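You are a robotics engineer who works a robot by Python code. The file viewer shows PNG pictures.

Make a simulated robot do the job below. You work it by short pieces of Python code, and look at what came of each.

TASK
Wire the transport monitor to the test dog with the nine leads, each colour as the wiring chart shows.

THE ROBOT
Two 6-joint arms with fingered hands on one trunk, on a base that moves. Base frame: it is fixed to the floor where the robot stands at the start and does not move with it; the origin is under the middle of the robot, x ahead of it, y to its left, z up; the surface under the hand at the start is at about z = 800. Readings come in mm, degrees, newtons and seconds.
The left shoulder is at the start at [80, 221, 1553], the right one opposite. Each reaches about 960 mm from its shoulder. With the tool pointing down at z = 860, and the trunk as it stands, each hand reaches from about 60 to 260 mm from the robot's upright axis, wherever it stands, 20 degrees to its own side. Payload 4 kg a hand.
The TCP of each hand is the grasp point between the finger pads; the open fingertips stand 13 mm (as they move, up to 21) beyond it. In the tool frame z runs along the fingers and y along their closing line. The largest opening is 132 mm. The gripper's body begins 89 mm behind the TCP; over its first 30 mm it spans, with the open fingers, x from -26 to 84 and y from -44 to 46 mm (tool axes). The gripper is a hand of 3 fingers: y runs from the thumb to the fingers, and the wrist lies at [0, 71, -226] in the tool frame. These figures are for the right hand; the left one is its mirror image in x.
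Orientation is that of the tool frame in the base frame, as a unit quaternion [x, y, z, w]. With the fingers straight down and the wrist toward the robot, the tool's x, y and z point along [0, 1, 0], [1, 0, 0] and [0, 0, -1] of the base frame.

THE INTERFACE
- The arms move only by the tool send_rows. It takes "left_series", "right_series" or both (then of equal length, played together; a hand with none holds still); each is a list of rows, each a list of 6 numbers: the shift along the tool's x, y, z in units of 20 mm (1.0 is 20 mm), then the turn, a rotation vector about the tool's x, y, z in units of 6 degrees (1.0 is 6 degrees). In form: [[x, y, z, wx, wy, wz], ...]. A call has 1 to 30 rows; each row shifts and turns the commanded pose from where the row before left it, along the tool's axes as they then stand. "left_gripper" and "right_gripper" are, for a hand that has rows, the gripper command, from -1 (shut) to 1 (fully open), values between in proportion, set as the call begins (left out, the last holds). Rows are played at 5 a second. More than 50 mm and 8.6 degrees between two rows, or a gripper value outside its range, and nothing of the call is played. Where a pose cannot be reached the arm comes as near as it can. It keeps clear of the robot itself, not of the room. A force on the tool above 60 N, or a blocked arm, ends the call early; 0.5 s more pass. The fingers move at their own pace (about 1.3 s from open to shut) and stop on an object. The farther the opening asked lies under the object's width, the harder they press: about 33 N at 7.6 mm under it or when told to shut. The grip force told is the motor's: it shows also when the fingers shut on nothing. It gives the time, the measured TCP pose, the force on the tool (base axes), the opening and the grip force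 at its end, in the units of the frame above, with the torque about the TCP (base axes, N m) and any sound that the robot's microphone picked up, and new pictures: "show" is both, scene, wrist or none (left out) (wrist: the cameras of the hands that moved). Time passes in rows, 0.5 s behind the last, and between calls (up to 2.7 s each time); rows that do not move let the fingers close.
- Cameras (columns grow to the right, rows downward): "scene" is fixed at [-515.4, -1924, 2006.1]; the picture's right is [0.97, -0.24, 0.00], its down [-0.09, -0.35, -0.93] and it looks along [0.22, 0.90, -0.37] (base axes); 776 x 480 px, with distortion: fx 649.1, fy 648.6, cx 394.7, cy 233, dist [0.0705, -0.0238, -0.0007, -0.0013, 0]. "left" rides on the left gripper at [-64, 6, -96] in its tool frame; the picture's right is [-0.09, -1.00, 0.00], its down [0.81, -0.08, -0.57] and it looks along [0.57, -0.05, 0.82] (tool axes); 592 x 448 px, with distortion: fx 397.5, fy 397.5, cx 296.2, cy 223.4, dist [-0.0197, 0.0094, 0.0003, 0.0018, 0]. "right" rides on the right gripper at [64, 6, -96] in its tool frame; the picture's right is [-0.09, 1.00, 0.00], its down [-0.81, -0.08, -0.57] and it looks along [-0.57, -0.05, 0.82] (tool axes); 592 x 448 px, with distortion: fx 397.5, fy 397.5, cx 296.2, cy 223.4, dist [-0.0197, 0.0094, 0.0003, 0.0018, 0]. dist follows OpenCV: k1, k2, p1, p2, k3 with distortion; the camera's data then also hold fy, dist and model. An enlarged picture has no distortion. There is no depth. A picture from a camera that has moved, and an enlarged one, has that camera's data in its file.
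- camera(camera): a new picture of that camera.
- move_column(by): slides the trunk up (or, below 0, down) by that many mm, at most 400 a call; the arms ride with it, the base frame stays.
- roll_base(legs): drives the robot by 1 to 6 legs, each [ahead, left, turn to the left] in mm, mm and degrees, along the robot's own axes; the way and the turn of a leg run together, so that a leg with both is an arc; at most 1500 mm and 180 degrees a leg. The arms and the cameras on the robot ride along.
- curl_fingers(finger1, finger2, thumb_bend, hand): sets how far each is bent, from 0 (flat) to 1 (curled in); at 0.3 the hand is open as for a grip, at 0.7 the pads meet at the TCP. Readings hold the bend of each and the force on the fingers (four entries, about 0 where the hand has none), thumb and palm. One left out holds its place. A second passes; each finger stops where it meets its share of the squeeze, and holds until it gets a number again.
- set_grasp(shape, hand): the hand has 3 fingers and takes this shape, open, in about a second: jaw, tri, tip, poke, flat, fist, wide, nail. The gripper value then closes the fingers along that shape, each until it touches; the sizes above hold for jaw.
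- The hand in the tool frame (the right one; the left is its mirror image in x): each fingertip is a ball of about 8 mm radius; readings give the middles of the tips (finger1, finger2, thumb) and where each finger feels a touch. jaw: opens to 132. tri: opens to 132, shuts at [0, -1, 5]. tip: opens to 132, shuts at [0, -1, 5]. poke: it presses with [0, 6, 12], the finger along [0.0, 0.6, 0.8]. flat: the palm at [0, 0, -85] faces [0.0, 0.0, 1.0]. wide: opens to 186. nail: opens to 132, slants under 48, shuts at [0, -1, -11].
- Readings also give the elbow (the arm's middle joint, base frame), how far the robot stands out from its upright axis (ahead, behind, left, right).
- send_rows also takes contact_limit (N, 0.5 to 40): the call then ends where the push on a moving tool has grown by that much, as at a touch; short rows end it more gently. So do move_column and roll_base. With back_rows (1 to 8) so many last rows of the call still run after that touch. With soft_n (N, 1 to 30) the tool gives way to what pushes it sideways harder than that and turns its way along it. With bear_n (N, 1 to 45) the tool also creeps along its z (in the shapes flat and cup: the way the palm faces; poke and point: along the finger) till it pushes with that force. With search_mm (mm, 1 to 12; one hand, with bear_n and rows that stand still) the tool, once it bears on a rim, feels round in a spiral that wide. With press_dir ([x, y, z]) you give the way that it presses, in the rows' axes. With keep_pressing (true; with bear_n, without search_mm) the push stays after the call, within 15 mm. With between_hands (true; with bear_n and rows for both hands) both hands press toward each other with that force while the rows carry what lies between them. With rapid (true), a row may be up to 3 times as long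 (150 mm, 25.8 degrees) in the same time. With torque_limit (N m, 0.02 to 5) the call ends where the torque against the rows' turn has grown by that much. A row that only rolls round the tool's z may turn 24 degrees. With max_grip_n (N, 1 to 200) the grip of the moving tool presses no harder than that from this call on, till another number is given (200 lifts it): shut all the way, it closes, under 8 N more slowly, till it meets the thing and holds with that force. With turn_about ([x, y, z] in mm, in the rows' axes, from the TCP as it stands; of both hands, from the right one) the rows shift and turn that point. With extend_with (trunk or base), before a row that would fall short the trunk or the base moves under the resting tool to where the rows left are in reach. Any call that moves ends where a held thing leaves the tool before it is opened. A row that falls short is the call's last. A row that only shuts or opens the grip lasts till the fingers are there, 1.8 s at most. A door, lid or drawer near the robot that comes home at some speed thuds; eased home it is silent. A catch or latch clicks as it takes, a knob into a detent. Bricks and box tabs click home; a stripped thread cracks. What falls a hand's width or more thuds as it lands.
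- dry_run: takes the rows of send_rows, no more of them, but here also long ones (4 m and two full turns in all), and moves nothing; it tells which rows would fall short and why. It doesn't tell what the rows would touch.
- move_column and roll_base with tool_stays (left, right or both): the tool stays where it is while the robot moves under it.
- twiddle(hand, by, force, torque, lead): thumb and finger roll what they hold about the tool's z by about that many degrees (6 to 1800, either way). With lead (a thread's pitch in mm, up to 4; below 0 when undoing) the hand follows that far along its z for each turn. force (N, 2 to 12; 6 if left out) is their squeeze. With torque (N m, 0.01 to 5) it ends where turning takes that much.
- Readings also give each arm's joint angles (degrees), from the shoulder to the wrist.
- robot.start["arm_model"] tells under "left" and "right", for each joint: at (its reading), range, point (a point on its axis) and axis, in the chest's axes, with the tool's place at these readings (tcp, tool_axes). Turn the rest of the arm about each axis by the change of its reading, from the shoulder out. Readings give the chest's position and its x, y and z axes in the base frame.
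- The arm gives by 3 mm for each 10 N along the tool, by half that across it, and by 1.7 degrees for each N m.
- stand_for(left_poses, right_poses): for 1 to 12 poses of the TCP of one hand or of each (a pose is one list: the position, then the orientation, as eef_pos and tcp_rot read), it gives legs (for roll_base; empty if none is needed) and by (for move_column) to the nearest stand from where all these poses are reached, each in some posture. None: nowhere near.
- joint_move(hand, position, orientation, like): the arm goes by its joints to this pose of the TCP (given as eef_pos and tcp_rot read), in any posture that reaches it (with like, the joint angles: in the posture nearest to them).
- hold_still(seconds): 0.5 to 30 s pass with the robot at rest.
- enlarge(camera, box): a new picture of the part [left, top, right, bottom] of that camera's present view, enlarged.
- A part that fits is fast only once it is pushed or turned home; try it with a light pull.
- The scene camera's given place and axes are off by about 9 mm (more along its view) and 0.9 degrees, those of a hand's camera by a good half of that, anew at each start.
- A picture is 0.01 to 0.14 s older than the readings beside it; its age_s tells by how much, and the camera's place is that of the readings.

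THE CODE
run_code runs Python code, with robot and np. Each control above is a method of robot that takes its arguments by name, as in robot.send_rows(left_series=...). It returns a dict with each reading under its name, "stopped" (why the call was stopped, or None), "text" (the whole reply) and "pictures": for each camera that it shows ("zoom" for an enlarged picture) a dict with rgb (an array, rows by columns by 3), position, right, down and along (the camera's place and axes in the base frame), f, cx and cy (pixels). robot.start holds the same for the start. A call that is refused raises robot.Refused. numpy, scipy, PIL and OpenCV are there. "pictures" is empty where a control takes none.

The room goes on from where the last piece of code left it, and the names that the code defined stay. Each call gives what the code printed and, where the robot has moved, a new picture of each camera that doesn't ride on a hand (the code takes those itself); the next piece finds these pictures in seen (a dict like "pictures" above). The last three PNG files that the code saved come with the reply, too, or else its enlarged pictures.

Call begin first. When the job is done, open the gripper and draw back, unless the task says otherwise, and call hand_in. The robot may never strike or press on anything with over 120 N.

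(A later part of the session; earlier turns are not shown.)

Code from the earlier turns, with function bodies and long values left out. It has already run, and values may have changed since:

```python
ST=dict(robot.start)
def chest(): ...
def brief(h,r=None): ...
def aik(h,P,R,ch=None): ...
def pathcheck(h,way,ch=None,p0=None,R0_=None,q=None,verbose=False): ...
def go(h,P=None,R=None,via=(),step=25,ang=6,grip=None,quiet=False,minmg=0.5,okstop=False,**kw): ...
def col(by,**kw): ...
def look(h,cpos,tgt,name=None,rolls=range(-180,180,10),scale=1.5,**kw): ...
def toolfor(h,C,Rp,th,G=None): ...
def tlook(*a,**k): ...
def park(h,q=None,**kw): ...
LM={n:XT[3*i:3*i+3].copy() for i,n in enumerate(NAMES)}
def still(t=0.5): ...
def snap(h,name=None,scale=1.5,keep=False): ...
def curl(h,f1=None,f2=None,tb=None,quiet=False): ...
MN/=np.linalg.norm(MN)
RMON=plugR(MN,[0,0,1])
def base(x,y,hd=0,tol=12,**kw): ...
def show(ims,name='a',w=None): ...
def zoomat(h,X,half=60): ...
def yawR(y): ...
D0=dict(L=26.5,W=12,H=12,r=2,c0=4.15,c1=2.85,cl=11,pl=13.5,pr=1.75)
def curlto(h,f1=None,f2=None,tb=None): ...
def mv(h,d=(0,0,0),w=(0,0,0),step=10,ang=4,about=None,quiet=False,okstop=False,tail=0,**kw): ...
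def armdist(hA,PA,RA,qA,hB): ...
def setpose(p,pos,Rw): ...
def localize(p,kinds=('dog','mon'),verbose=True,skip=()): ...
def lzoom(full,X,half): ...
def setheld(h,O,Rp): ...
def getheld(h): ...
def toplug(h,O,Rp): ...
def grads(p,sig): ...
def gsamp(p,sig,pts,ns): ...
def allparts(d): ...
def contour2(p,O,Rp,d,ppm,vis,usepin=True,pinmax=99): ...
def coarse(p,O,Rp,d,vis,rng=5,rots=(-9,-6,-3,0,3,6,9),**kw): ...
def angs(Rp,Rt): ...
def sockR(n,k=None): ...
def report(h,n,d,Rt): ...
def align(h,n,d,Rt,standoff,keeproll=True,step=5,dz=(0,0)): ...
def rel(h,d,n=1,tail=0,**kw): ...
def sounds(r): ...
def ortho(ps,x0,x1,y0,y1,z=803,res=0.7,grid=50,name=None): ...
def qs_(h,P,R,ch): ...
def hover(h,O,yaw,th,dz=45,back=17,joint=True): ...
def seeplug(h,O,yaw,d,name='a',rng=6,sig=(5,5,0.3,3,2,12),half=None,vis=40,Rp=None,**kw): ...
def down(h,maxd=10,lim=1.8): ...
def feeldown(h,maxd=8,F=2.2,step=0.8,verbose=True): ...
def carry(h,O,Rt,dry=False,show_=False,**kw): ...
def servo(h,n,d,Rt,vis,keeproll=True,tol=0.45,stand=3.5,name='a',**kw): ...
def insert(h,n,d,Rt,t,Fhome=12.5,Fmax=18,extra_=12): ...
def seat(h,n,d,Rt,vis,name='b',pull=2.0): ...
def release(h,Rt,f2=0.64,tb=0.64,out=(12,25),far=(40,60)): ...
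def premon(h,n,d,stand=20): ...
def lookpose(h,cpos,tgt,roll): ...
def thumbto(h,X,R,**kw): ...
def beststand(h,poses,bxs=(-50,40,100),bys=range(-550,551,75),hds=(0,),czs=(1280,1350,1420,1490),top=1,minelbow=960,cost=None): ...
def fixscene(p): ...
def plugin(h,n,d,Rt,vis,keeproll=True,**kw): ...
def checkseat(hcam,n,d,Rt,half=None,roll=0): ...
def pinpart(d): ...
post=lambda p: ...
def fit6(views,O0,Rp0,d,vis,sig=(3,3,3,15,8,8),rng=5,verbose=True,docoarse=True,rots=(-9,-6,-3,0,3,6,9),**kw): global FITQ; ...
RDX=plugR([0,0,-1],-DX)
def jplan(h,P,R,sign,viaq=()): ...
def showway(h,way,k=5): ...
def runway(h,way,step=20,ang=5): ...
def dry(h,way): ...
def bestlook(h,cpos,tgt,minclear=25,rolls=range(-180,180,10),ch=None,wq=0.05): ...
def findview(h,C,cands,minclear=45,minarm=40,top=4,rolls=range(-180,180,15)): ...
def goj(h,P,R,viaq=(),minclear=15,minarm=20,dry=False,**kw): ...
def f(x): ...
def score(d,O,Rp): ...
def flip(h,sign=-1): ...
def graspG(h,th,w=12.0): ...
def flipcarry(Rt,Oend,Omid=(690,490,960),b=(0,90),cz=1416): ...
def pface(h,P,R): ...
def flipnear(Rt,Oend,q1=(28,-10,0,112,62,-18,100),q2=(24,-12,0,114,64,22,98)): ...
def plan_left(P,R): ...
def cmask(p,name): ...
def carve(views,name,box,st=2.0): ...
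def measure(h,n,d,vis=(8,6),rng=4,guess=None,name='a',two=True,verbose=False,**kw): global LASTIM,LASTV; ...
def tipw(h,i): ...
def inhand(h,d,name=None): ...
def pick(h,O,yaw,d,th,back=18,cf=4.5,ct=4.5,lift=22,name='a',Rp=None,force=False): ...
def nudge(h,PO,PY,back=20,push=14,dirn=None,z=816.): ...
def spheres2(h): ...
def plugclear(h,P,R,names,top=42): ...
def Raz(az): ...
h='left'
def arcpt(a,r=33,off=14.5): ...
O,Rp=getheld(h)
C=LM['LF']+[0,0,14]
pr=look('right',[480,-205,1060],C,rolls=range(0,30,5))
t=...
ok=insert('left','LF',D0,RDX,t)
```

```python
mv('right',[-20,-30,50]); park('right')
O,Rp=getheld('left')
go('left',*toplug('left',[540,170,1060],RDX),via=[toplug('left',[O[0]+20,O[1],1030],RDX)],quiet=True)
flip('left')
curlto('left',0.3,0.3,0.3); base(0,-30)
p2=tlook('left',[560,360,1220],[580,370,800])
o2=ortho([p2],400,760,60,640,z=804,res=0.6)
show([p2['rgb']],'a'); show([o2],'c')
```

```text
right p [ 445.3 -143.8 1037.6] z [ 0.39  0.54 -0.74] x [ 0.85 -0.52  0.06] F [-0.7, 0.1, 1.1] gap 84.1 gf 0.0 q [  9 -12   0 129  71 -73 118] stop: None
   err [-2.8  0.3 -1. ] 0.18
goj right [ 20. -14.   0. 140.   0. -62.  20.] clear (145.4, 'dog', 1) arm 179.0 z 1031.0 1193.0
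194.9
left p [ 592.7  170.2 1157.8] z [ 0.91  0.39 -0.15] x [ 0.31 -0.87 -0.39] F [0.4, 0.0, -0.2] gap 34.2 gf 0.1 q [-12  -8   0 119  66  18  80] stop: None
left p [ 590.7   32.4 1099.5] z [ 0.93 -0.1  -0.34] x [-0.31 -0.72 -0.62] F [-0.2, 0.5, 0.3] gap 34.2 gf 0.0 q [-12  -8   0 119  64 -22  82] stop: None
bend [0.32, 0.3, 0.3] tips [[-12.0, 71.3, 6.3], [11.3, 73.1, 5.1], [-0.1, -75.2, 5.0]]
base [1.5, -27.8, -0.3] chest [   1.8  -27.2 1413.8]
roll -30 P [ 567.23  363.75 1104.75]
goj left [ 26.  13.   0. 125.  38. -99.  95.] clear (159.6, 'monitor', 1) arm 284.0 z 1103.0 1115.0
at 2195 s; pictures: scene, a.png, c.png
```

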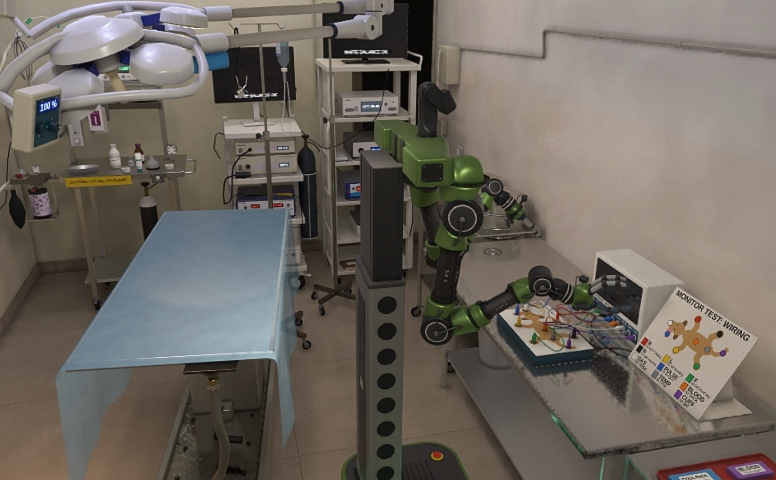

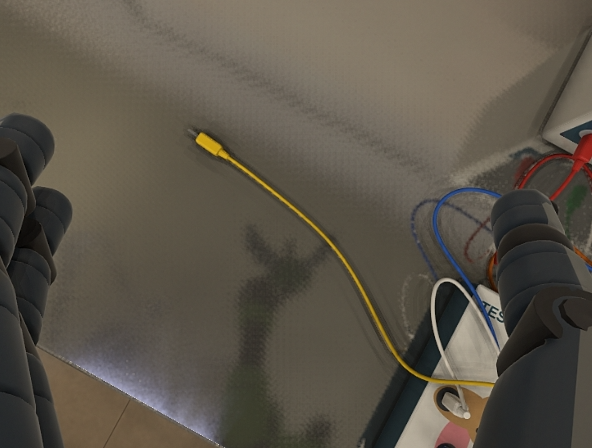

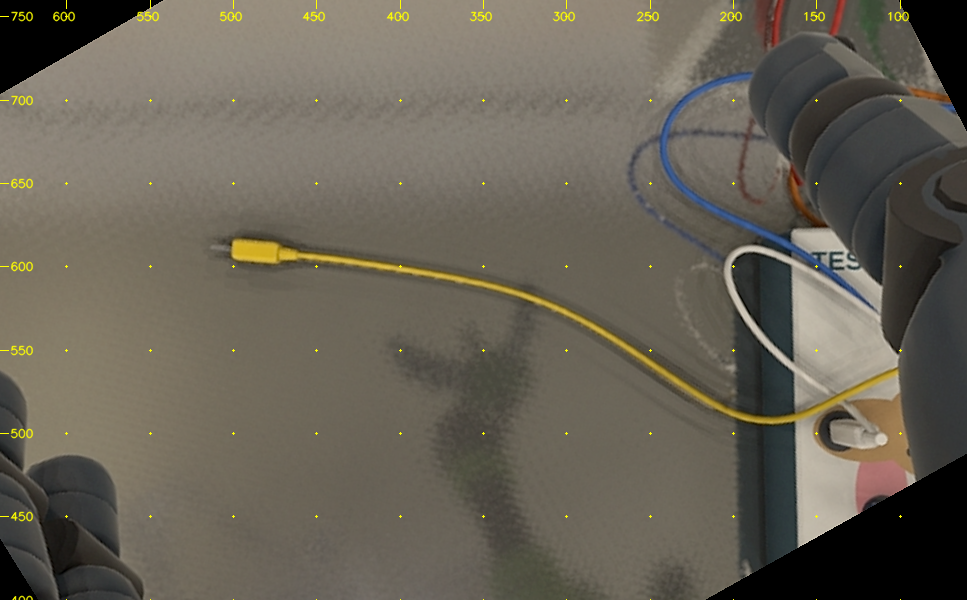

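```python
col(1353-chest()[0][2]); curlto('left',0.45,0.58,0.58)
O=np.array([610,500,806.])
hover('left',O,86,42,dz=50)
PO,PY=seeplug('left',O,86,D0,rng=6,half=90,name='b'); print(FITQ)
if FITQ[0]>0.85 and FITQ[1]<0.08: pick(h,PO,PY,D0,42)
```

```text
chest [   4.6  -25.3 1350.7]
bend [0.45, 0.57, 0.57] tips [[-11.5, 50.1, 6.8], [12.2, 29.9, 5.3], [0.0, -31.0, 4.3]]
goj left [ 18.  17.   0.  85.  -8. -61. 115.] clear (36.8, 'table', 2) arm 360.0 z 862.0 1028.0
fit6 [-1.32  1.08  0.32 -2.11 -0.8  -1.43] coarse [(0.77, [-0.8, 1.7], 0)] pts [(237, 241)] med 0.04
plug at [608.83 498.76 806.32] yaw 84.6 roll,pitch [-2.1  -0.82]
(0.983402489626556, 0.04381219965837061)
bend [1.0, 0.65, 0.68] tips [[-11.7, -20.8, -44.0], [11.7, 15.3, 4.8], [-0.2, -13.9, 3.7]]
feel 6 Fz 6.96 tips z [813.02 810.24] ff [0.0, 0.0, 0.0, 0.1, 6.0, 0.0] [None, None, [5.9, -14.6, 13.8]]
closed [[12.5, 12.1, 3.6], [-1.1, -8.6, 3.1]] 13.8 [1.4, -0.4, 3.8]
face rel pinch [12.88 -3.09 -6.04] [2.03 1.97 8.69] ff [0.0, 13.9, 0.1, 0.1, 12.1, 0.0] [[11.8, 4.0, 1.1], [0.2, -7.7, 3.4]] [None, [13.0, 0.5, 9.1], [4.9, -8.2, 12.7]] [0.86 0.09]
face rel pinch [12.   -3.05 -4.31] [-4.18  0.05  9.58] ff [0.0, 0.0, 0.1, 0.0, 0.1, 0.1] [[11.9, 1.2, -1.0], [-0.4, -3.6, 1.4]] [None, [13.0, 0.5, 9.1], [4.9, -8.2, 12.7]] [0.27 0.06]
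Traceback (most recent call last):
  File "code221", line 5, in <module>
    if FITQ[0]>0.85 and FITQ[1]<0.08: pick(h,PO,PY,D0,42)
                                      ~~~~^^^^^^^^^^^^^^^
  File "code177", line 21, in pick
    if Rg[:,0]@(O3-C)<15.5 or abs(angs(Rp3,Rg)[2])>14 or ST[h+'_grasp_force']<10: raise Abort('poor grasp')
                                                                                  ^^^^^^^^^^^^^^^^^^^^^^^^^
Abort: poor grasp
at 2223 s; pictures: scene, b.png, a.png
```

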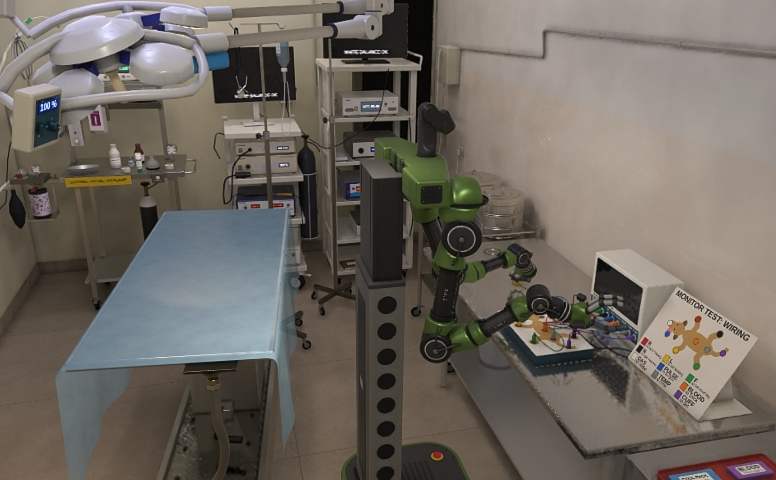

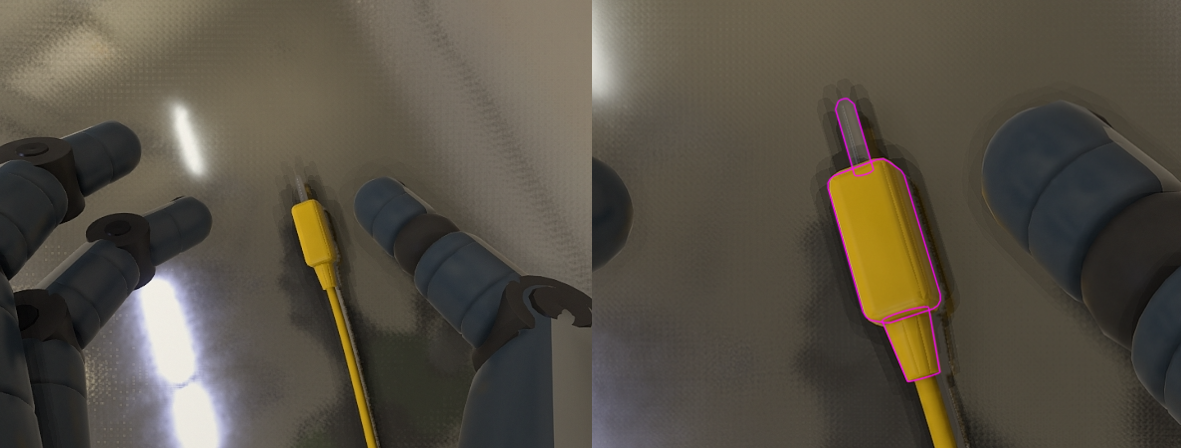

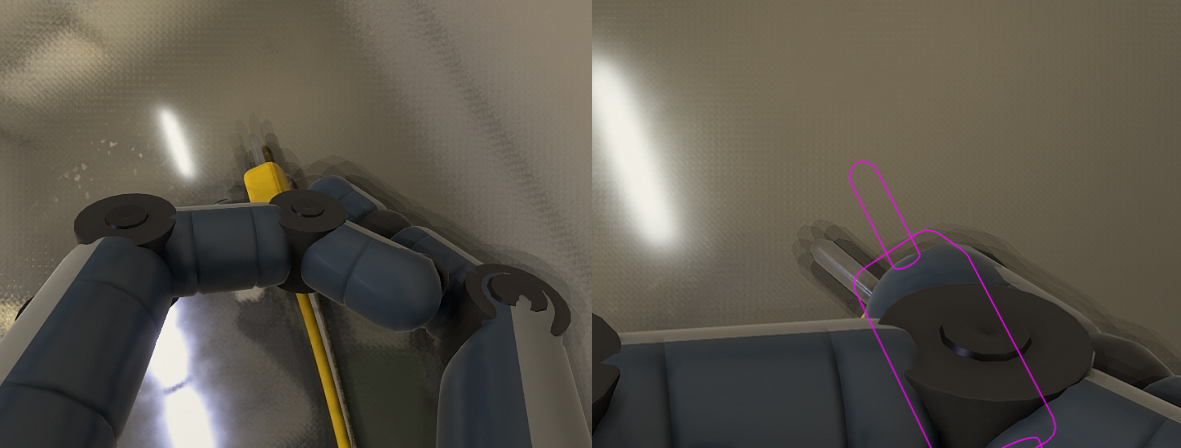

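```python
rel(h,[0,0,15],2,1); curlto(h,0.45,0.58,0.58); rel(h,[0,0,25],2,1)
z=zoomat(h,np.array([603,485,806.]),130); o=ortho([z],555,655,430,540,z=806,res=0.24,grid=10); show([snap(h)['rgb'],o],'b')
```

```text
bend [0.45, 0.57, 0.57] tips [[-12.0, 48.8, 4.9], [12.2, 28.5, 4.0], [-0.6, -29.6, 3.3]]
at 2228 s; pictures: scene, b.png
```

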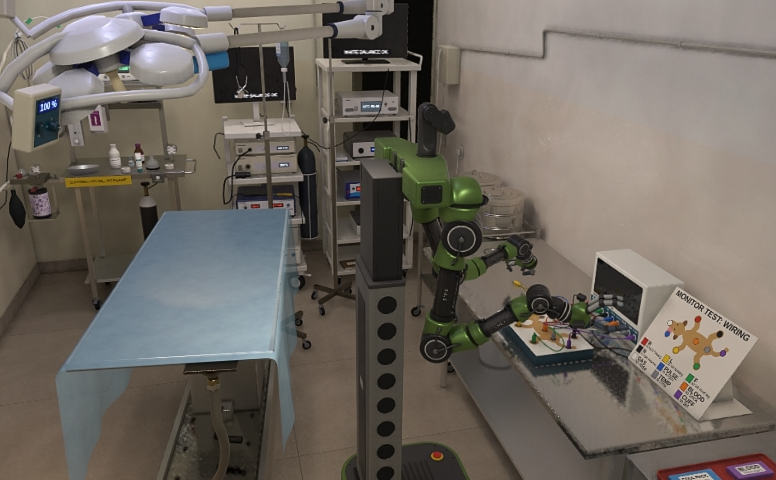

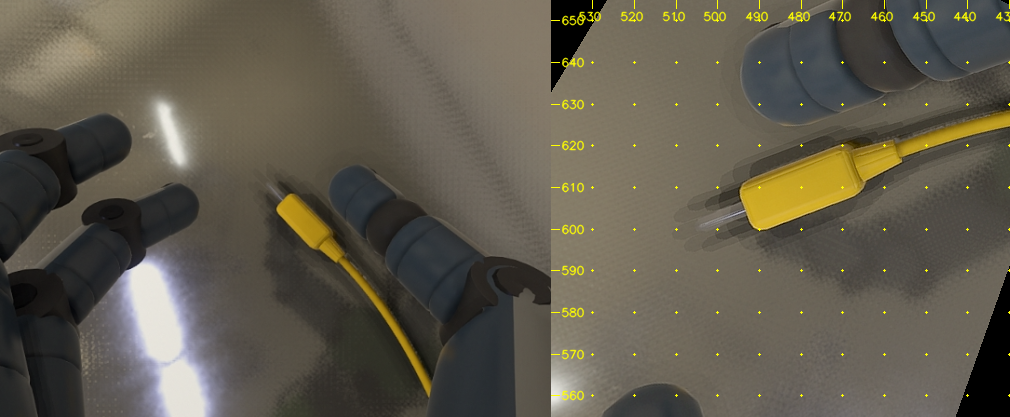

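```python
O=np.array([605,492,806.]); Rp=yawR(110)
P,R=toolfor(h,O-18*Rp[:,0]+[0,0,4.5],Rp,37)
L=spheres2(h); Cn=P+L[:,:3]@R.T; print((Cn[:,2]-L[:,3]-800).round()); print([(t[0].round(),round(t[1])) for t in aik(h,P,R)])
hover('left',O,110,37,dz=50,joint=False)
PO,PY=seeplug('left',O,110,D0,rng=6,half=90,name='b'); print(FITQ)
if FITQ[0]>0.85 and FITQ[1]<0.08: pick(h,PO,PY,D0,37,lift=12)
```

```text
[  3.   1.  17.  32.  46.   5.  11.  27.  62.  45.  53. 106.  90.  99. 129.  62.  40.  35.  27.  33.]
[(array([ 12.,  28.,   0.,  59., 144.,  57., -26.]), 20), (array([ 12.,  28.,   0.,  59., -36., -57., 154.]), 18)]
fit6 [-0.38  0.39 -0.14 -2.6  -0.72  0.47] coarse [(0.8, [-0.1, 0.6], 0)] pts [(230, 241)] med 0.07
plug at [604.76 491.51 805.86] yaw 110.5 roll,pitch [-2.61 -0.71]
(0.9543568464730291, 0.06601468591191857)
bend [1.0, 0.65, 0.67] tips [[-11.9, -21.7, -43.1], [12.1, 15.9, 5.4], [-0.2, -15.2, 4.2]]
feel 6 Fz 5.58 tips z [811.79 811.02] ff [0.0, 0.1, 0.0, 0.0, 5.7, 0.0] [None, None, [4.9, -16.5, 12.5]]
closed [[12.1, 9.7, 4.2], [-0.1, -9.1, 2.6]] 14.0 [0.7, -1.2, 3.1]
face rel pinch [21.21 -0.65 -4.86] [-0.63 -1.09  0.24] ff [0.0, 13.2, 0.0, 0.1, 13.2, 0.0] [[12.1, 9.7, 4.2], [-0.1, -9.1, 2.6]] [None, [9.3, 7.5, 6.8], [3.0, -3.7, 4.4]] [0.93 0.04]
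face rel pinch [21.12 -0.7  -4.76] [-0.46 -0.93  0.15] ff [0.0, 13.1, 0.0, 0.1, 13.2, 0.1] [[12.1, 9.7, 4.2], [-0.1, -9.1, 2.6]] [None, [9.5, 7.4, 7.3], [2.7, -3.7, 3.8]] [0.91 0.04]
at 2249 s; pictures: scene, b.png, a.png
```

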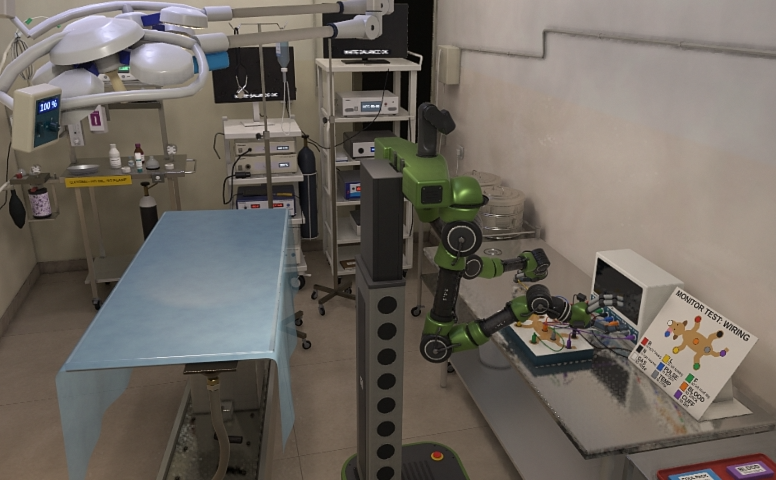

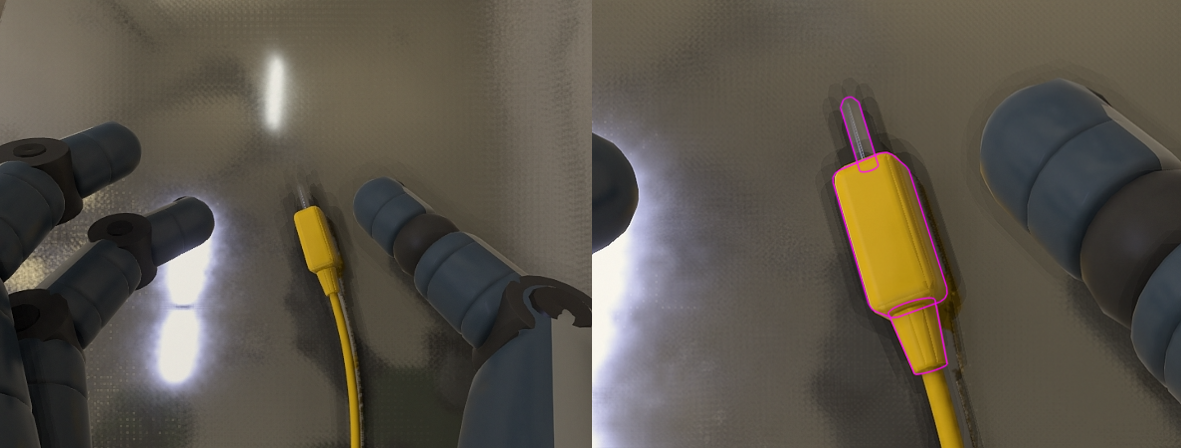

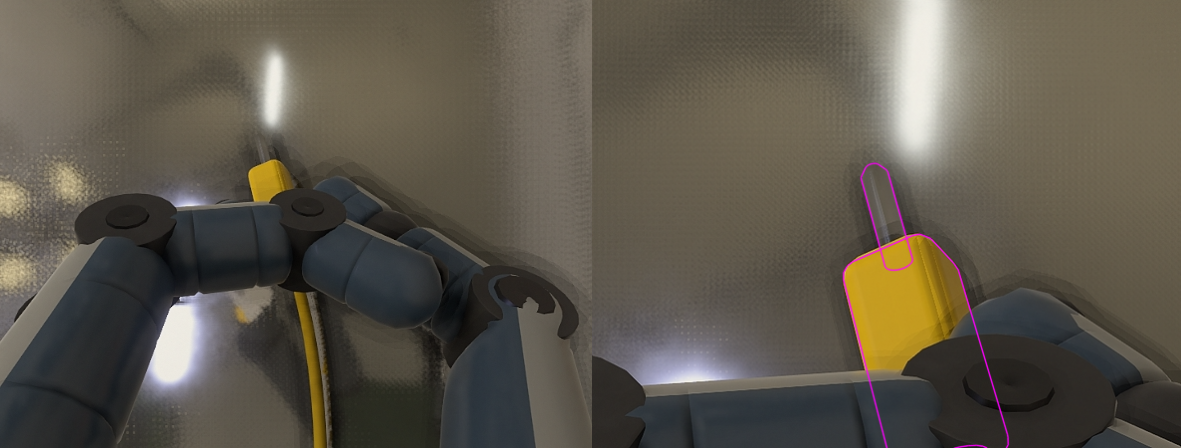

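```python
rel(h,[0,0,-8],2,1); feeldown(h,8,F=2.0,step=0.8)
curl(h,None,0.65,0.665,quiet=True); rel(h,[0,0,14],3,1); curlto(h,0.45,0.58,0.58); rel(h,[0,0,30],2,1)
O=getheld(h)[0]; O[2]=806; print(O)
PO,PY=seeplug('left',O,110,D0,rng=6,half=90,name='b'); print(FITQ)
if FITQ[0]>0.85 and FITQ[1]<0.08: pick(h,PO,PY,D0,38,lift=12,back=15.5)
```

```text
feel 4 Fz 4.09 tips z [808.13 810.25] ff [0.0, 14.4, 0.0, 0.1, 14.5, 0.0] [None, [9.3, 6.9, 7.6], [3.0, -5.4, 3.9]]
bend [0.45, 0.57, 0.57] tips [[-12.3, 49.3, 5.3], [12.4, 29.6, 5.1], [0.4, -29.7, 3.9]]
[604.74 490.16 806.  ]
fit6 [-2.19  0.09 -0.19 -3.01 -0.25 -3.98] coarse [(0.78, [0.6, 2.0], 3)] pts [(234, 241)] med 0.04
plug at [605.41 488.07 805.81] yaw 106.0 roll,pitch [-3.   -0.35]
(0.970954356846473, 0.042073381883455316)
bend [1.0, 0.65, 0.67] tips [[-11.9, -22.2, -43.3], [12.4, 16.4, 4.5], [-0.7, -15.2, 3.6]]
feel 6 Fz 6.83 tips z [813.92 811.1 ] ff [0.1, 0.1, 0.0, 0.0, 7.3, 0.0] [None, None, [4.7, -15.1, 13.6]]
closed [[11.7, 12.3, 4.0], [-0.3, -9.1, 4.1]] 15.7 [-0.8, -0.6, 4.3]
face rel pinch [18.55  0.46 -4.46] [-0.19 -0.99  1.26] ff [0.0, 13.4, 0.0, 0.0, 13.4, 0.0] [[11.7, 12.3, 4.0], [-0.3, -9.1, 4.1]] [None, [8.9, 7.0, 3.7], [2.8, -4.2, 3.8]] [0.97 0.04]
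face rel pinch [18.73  0.49 -4.79] [ 1.29 -1.22  1.6 ] ff [0.0, 13.4, 0.1, 0.0, 13.4, 0.1] [[11.7, 12.3, 4.0], [-0.3, -9.1, 4.1]] [None, [8.0, 6.6, 4.3], [3.2, -4.4, 3.9]] [0.97 0.04]
at 2279 s; pictures: scene, b.png, a.png
```

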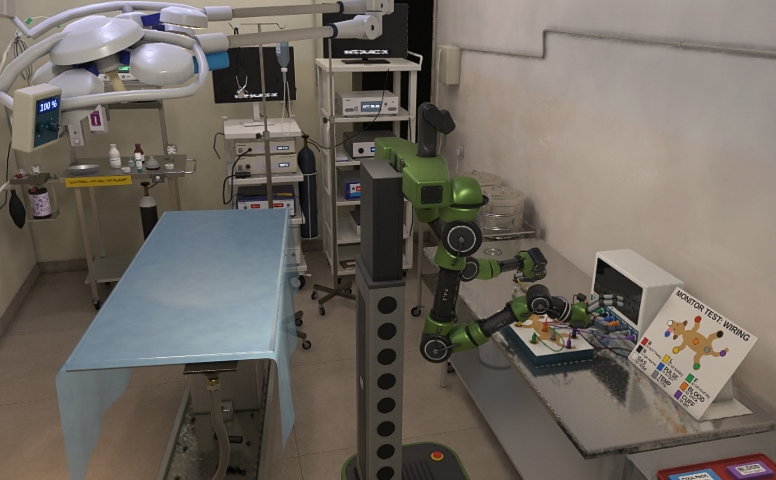

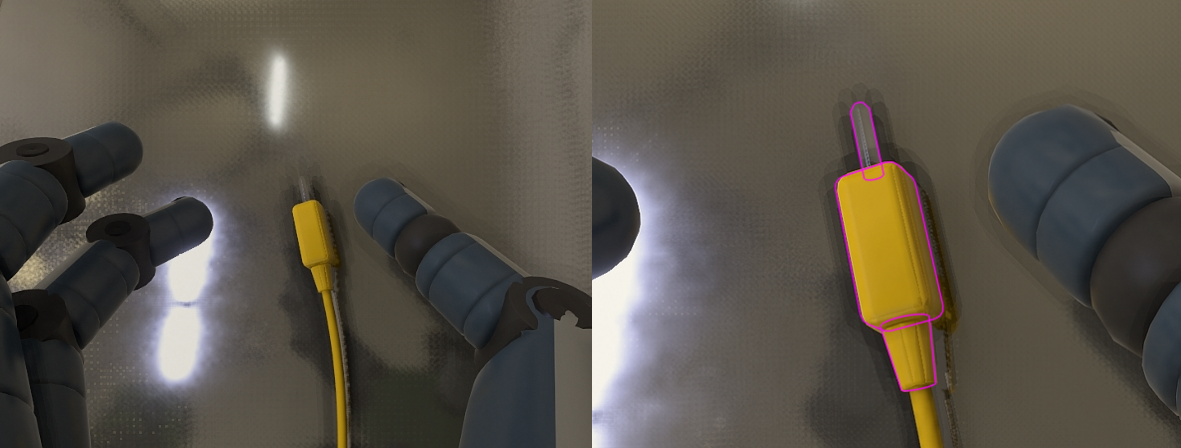

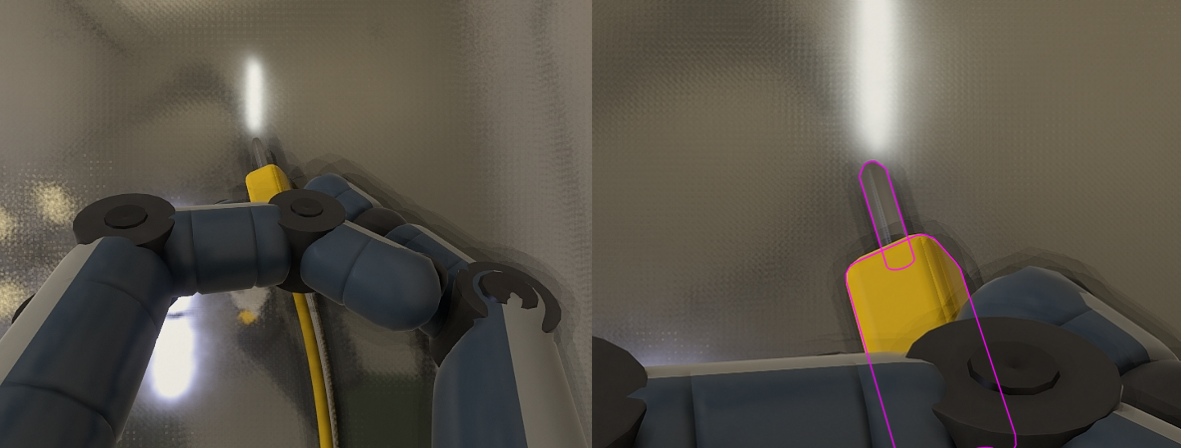

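```python
O,Rp=getheld(h)
go(h,*toplug(h,O+[3,0,30],yawR(100)),step=6,ang=2,quiet=True); still(1); inhand(h,D0)
go(h,*toplug(h,[625,485,930],yawR(80)),step=9,ang=2.5,quiet=True); still(0.5); inhand(h,D0)
way=[toplug(h,[650,450,1040],yawR(60)),toplug(h,[710,300,1050],yawR(25))]; print(pathcheck(h,way))
go(h,*way[-1],via=way[:-1],step=10,ang=2.5,quiet=True); brief(h)
base(40,-20,tool_stays=h)
go(h,*toplug(h,[722,124,985],yawR(0)),step=10,ang=2.5,quiet=True); brief(h); inhand(h,D0)
C=LM['L']-MN*22
o=findview('right',C,[[x,LM['L'][1]+dy,z] for x in (660,690) for dy in (-260,-300) for z in (1040,1080)],top=8,minclear=45)
z=robot.enlarge(camera='scene',box=[480,240,680,390]); show([snap('left')['rgb'],z['pictures']['zoom']['rgb']],'a')
```

```text
face rel pinch [19.07  0.66 -5.26] [ 1.18 -1.56  1.36] ff [0.1, 13.4, 0.0, 0.0, 13.4, 0.0] [[11.7, 12.3, 4.0], [-0.3, -9.1, 4.1]] [None, [9.6, 8.0, 3.9], [3.3, -3.9, 3.4]] [0.91 0.04]
face rel pinch [19.12  0.67 -5.26] [ 1.06 -1.7   1.32] ff [0.0, 13.4, 0.0, 0.0, 13.4, 0.0] [[11.7, 12.3, 4.0], [-0.3, -9.1, 4.1]] [None, [8.8, 6.8, 4.0], [4.2, -4.0, 3.9]] [0.98 0.04]
(np.float64(18.048420771788685), np.float64(2.56285049629426), array([ 11.63,  23.42,   0.  , 109.52,  29.37, -96.95,  69.84]))
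left p [ 694.8  287.5 1063.2] z [ 0.72  0.3  -0.63] x [-0.69  0.22 -0.69] F [0.5, 0.1, -0.1] gap 35.8 gf 13.3 q [ 12  23   0 111  29 -98  70] stop: None
base [36.7, -18.8, 0.4] chest [  39.7  -17.6 1352.6]
left p [704.3 119.  995.8] z [ 0.77 -0.03 -0.63] x [-0.54  0.49 -0.68] F [-0.4, 0.8, -0.6] gap 35.8 gf 13.8 q [ -2  15   0 110  35 -95  58] stop: None
face rel pinch [19.18  0.59 -5.08] [ 0.61 -1.85  1.59] ff [0.0, 13.6, 0.1, 0.0, 13.5, 0.0] [[12.3, 11.3, 4.4], [-0.3, -9.1, 4.1]] [None, [8.9, 7.1, 4.2], [2.5, -3.5, 4.0]] [0.93 0.04]
(4.0, [660, -136, 1080], 0, 48, (58.2, 'monitor', 0), 88, [0, 9, 0, 95, 95, -67, 48])
(4.0, [660, -176, 1080], 15, 47, (70.6, 'monitor', 0), 129, [2, 6, 0, 100, 95, -59, 63])
(3.7, [660, -176, 1040], 15, 52, (65.0, 'monitor', 0), 120, [2, 6, 0, 90, 106, -63, 48])
(3.5, [660, -136, 1040], 15, 55, (63.1, 'monitor', 0), 84, [-3, 6, 0, 92, 103, -56, 47])
(3.3, [690, -176, 1080], 15, 50, (52.1, 'monitor', 0), 134, [2, 10, 0, 97, 92, -59, 72])
(3.1, [690, -136, 1080], 15, 49, (51.0, 'monitor', 0), 101, [-3, 10, 0, 98, 85, -54, 73])
(3.1, [690, -176, 1040], 15, 54, (47.5, 'monitor', 0), 126, [2, 10, 0, 88, 103, -61, 57])
(2.9, [690, -136, 1040], 15, 58, (45.9, 'monitor', 0), 92, [-3, 10, 0, 89, 99, -55, 57])
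at 2297 s; pictures: scene, a.png
```

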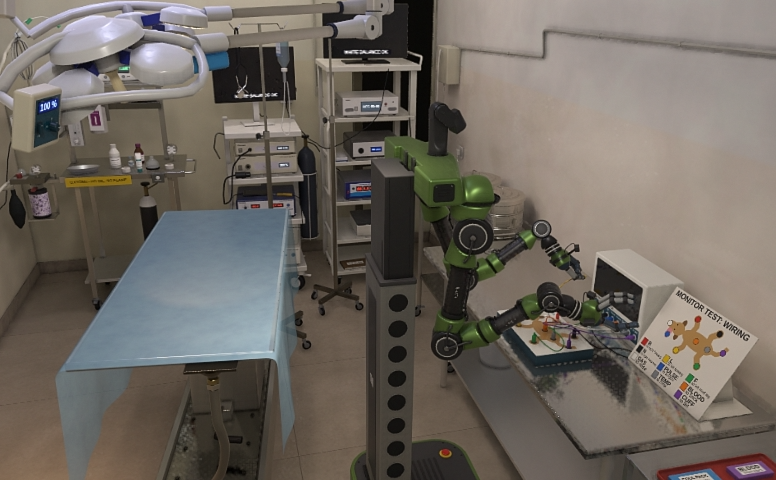

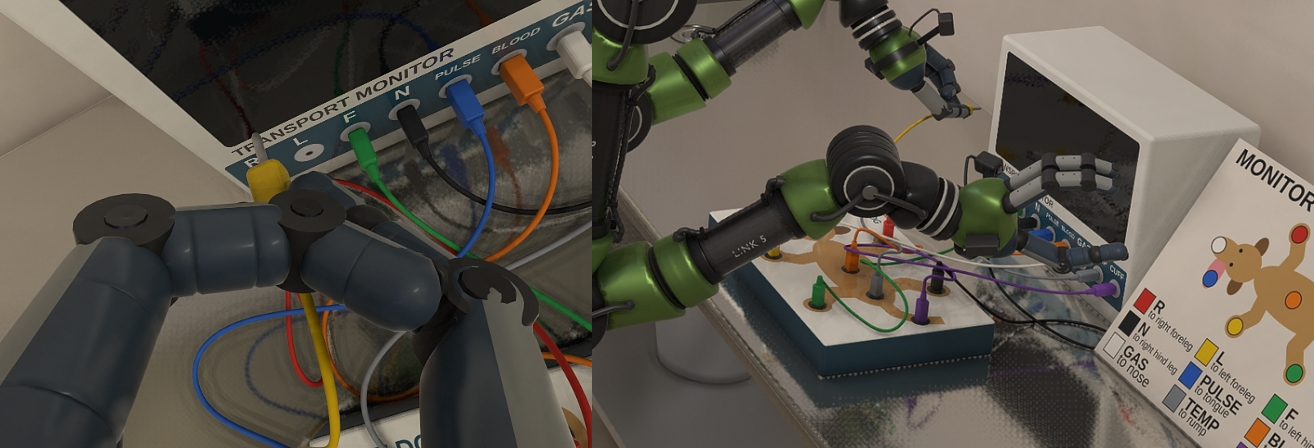

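```python
p=look('right',[665,-170,1055],C,rolls=range(5,30,5))
O=LM['L']-MN*(D0['pl']+18)
go(h,*toplug(h,O,RMON),via=[toplug(h,O-MN*15+[0,0,60],RMON)],step=10,ang=2.5,quiet=True); brief(h)
show([snap('right')['rgb'],snap('left')['rgb']],'c')
measure('left','L',D0,vis=(8,6),rng=6,name='b'); t,an=report('left','L',D0,RMON)
if FITQ[0]>0.8: t=servo('left','L',D0,RMON,(8,6),keeproll=True,name='a'); print(ST['left_mean force'],ST['left_finger forces'])
```

```text
roll 15 P [700.27 -79.51 992.43]
goj right [  1.   6.   0.  94. 101. -60.  55.] clear (58.3, 'chart2', 0) arm 125.0 z 988.0 1122.0
left p [741.3 117.3 862.4] z [ 0.78 -0.02 -0.63] x [-0.54  0.48 -0.69] F [0.4, -0.4, -0.2] gap 35.8 gf 13.2 q [ -2  14   0  88  36 -75  46] stop: None
 left loc [0.7 0.7 0.8] right loc [0.2 0.1 0.2] fit [0.98 0.06]
tip rel L (axial,lat,up) [-17.08  -0.63   0.39] roll,pitch,yaw [-0.5   1.35  0.43]
 left loc [ 0.2 -0.7 -0. ] right loc [0.2 0.1 0.2] fit [0.8  0.04]
tip rel L (axial,lat,up) [-3.84  0.28 -0.47] roll,pitch,yaw [-0.23  0.68  0.01]
[-0.5, 0.37, -0.33] [0.0, 13.6, 0.0, 0.0, 13.4, 0.0]
at 2309 s; pictures: scene, c.png, b.png, a.png
```

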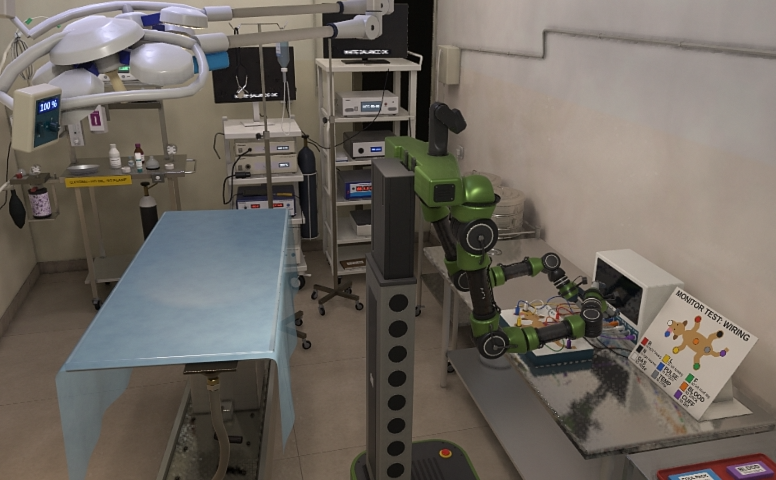

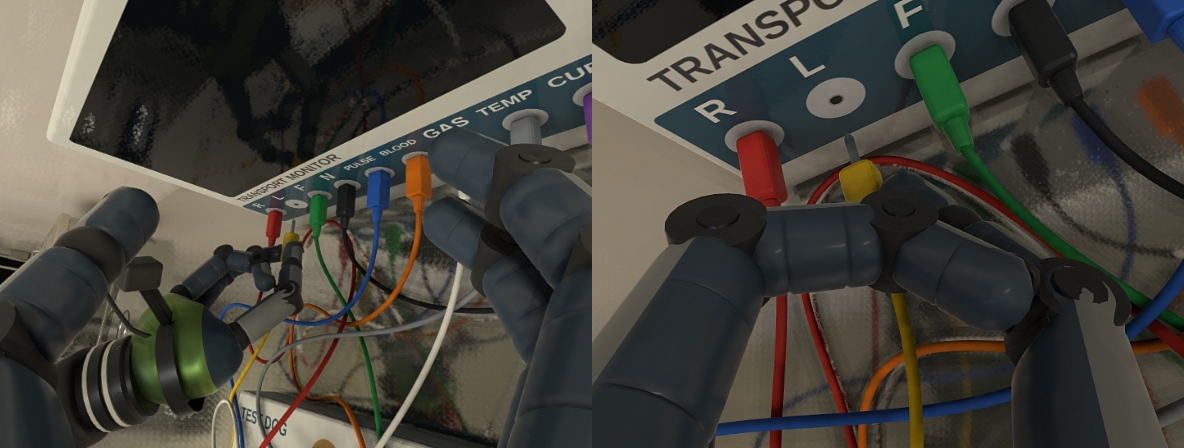

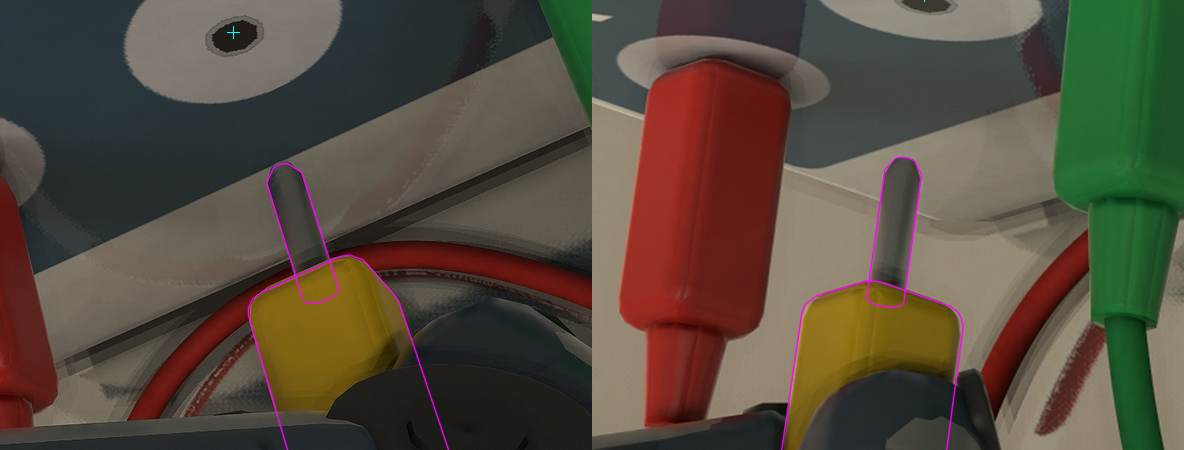

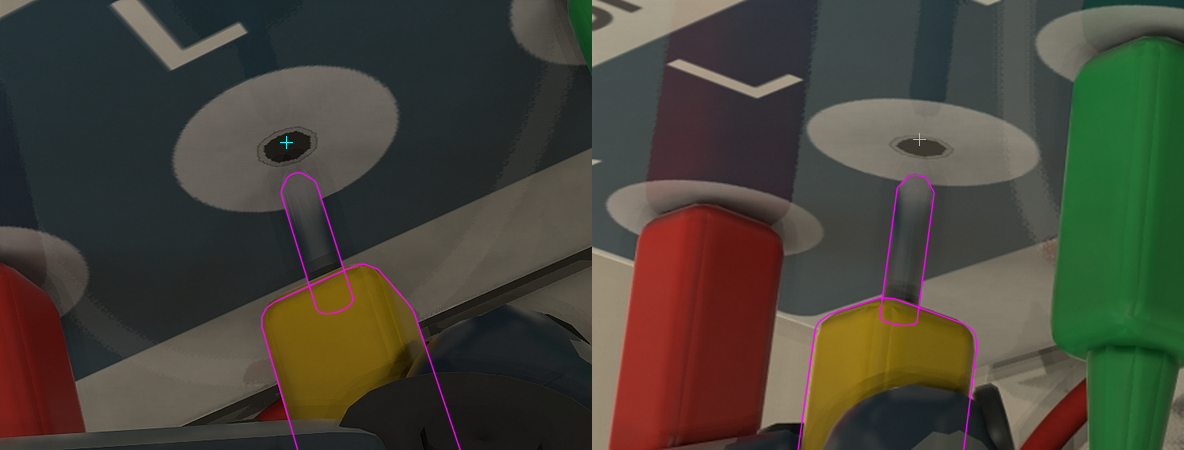

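```python
ok=insert('left','L',D0,RMON,t); print(ST['left_finger forces'])
if ok:
    g=seat('left','L',D0,RMON,(8,6),name='b')
    setheld(h,LM['L']-MN,RMON)
    curl(h,None,0.655,0.685,quiet=True); still(); print(ST['left_fingertips'],ST['left_finger forces'],ST['left_mean force'])
    if max(ST['left_finger forces'])<2.5:
        a,k=RMON[:,0],RMON[:,2]
        for dv in (-a*6+k*12,-a*6+k*13,-a*40+k*90):
            r=rel(h,dv,4,1); print(sounds(r),ST[h+'_wrist_force'],ST[h+'_finger forces'])
        a,b=checkseat('right','L',D0,RMON); show([a,b],'a')
```

```text
0.0:-0.1 1.5:0.2 3.0:1.2 4.5:2.4 6.0:4.1 7.5:2.6 9.0:4.2 10.5:6.2 12.0:7.3 13.5:9.5 15.0:11.2 16.5:9.7['heard: snap'] 18.0:9.3 19.5:11.0 21.0:13.1(2,1) snapped True
[0.1, 18.2, 0.1, 0.0, 16.0, 0.0]
pull -5.3 -2.6 -0.3 1.0 1.9 4.6
 left loc [0. 0. 0.] right loc [0. 0. 0.] fit [0.9  0.07]
face rel socket [-0.42 -0.7  -1.03] [ 1.23  4.71 -0.94]
[[-11.9, -22.2, -43.3], [12.4, 17.4, 4.2], [-0.1, -14.4, 7.3]] [0.1, 0.1, 0.0, 0.0, 0.2, 0.1] [-0.55, 0.12, -0.13]
[] [0.3, 0.1, 0.3] [0.0, 0.0, 0.0, 0.1, 0.0, 0.0]
[] [0.9, -0.2, -0.6] [0.0, 0.0, 0.1, 0.0, 0.0, 0.0]
[] [-0.2, -0.3, -0.4] [0.0, 0.0, 0.0, 0.1, 0.1, 0.0]
L face rel socket [-0.62 -0.39 -0.67] [-9.88 -1.02 -2.85]
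at 2333 s; pictures: scene, b.png, a.png
```

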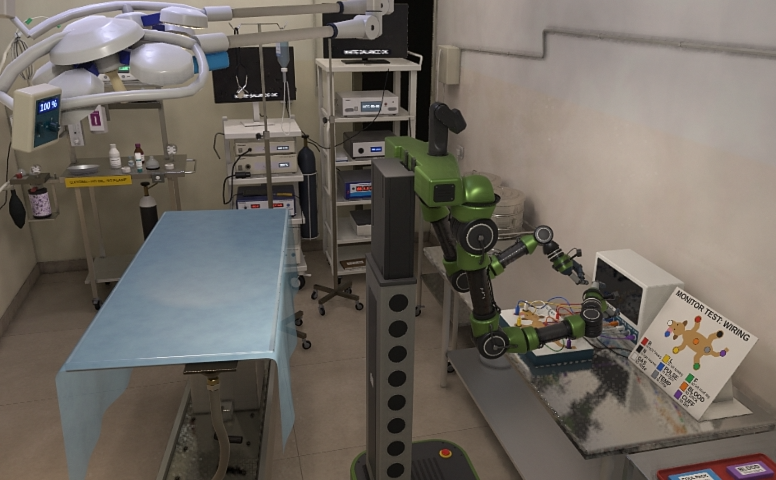

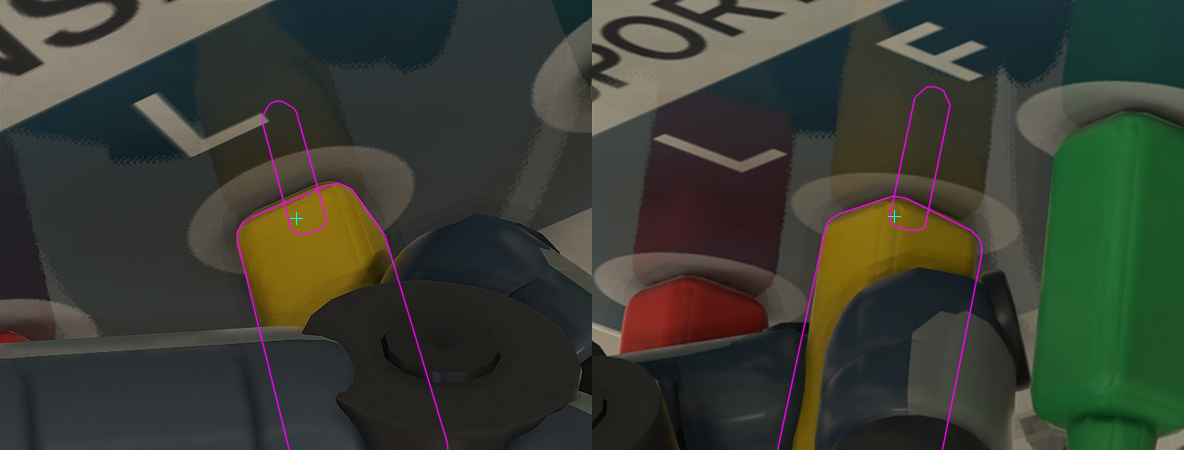

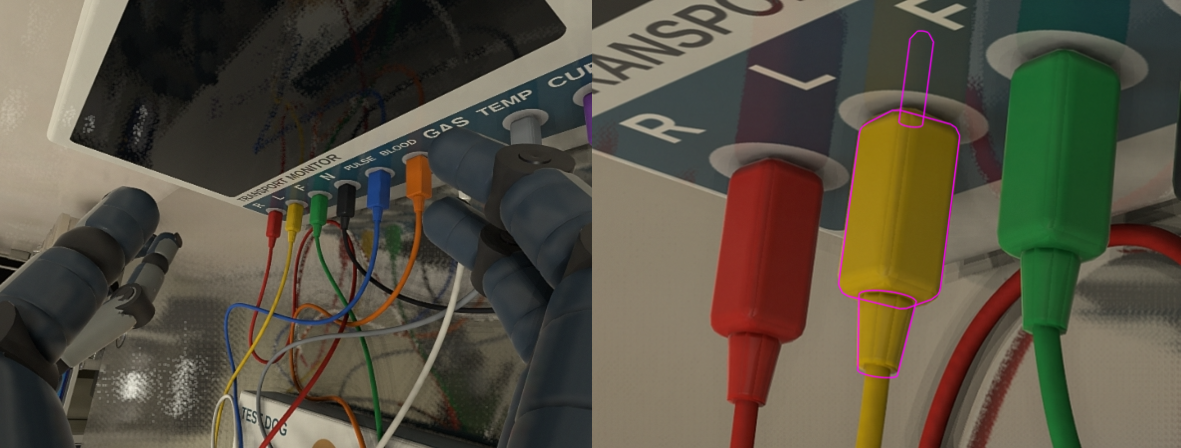

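```python
mv('right',[-30,-20,50]); park('right')
mv('left',[-30,0,70]); curlto('left',0.3,0.3,0.3)
col(1416-chest()[0][2]); base(40,-100)
pm=tlook('left',[715,20,1190],[780,20,850])
zs=[zoomat('left',LM[n]-MN*15,72) for n in ('L','PULSE','TEMP')]
show([np.vstack([np.hstack([z['rgb'] for z in zs])])],'a')
p1=tlook('left',[560,30,1260],[600,30,830])
show([ortho([p1],380,830,-250,300,z=846,res=0.6)],'b')
zc=robot.enlarge(camera='scene',box=[625,280,765,425])['pictures']['zoom']['rgb']; show([zc],'c')
```

```text
right p [ 671.8  -99.5 1042.4] z [ 0.78  0.55 -0.29] x [ 0.6  -0.53  0.6 ] F [0.8, 0.9, -0.7] gap 84.1 gf 0.0 q [  5   2   0 107  96 -62  66] stop: None
   err [1.9 1.3 0.8] 0.0
goj right [ 20. -14.   0. 140.   0. -62.  20.] clear (91.6, 'monitor', 0) arm 142.0 z 1028.0 1131.0
left p [ 688.8  119.6 1046.2] z [ 0.79 -0.02 -0.61] x [-0.52  0.49 -0.7 ] F [0.8, -0.3, 0.8] gap 37.6 gf 0.1 q [  -2   16    0  118   35 -100   63] stop: None
   err [-0.2 -0.2 -1.3] 0.0
bend [0.3, 0.3, 0.31] tips [[-11.8, 74.1, 4.6], [12.2, 74.3, 5.3], [-0.1, -74.9, 3.8]]
chest [  39.8  -16.6 1415.4]
base [40.4, -99.2, 0.3] chest [  43.3  -96.8 1415.1]
roll 20 P [ 738.54   19.32 1076.89]
goj left [  0.  24.   0.  99.  48. -97.  64.] clear (44.9, 'monitor', 0) arm 323.0 z 1077.0 1104.0
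roll 0 P [ 572.7    30.   1145.17]
goj left [  -4.   10.    0.  138.   39. -105.   99.] clear (58.3, 'monitor', 0) arm 303.0 z 1084.0 1146.0
at 2354 s; pictures: scene, a.png, b.png, c.png
```

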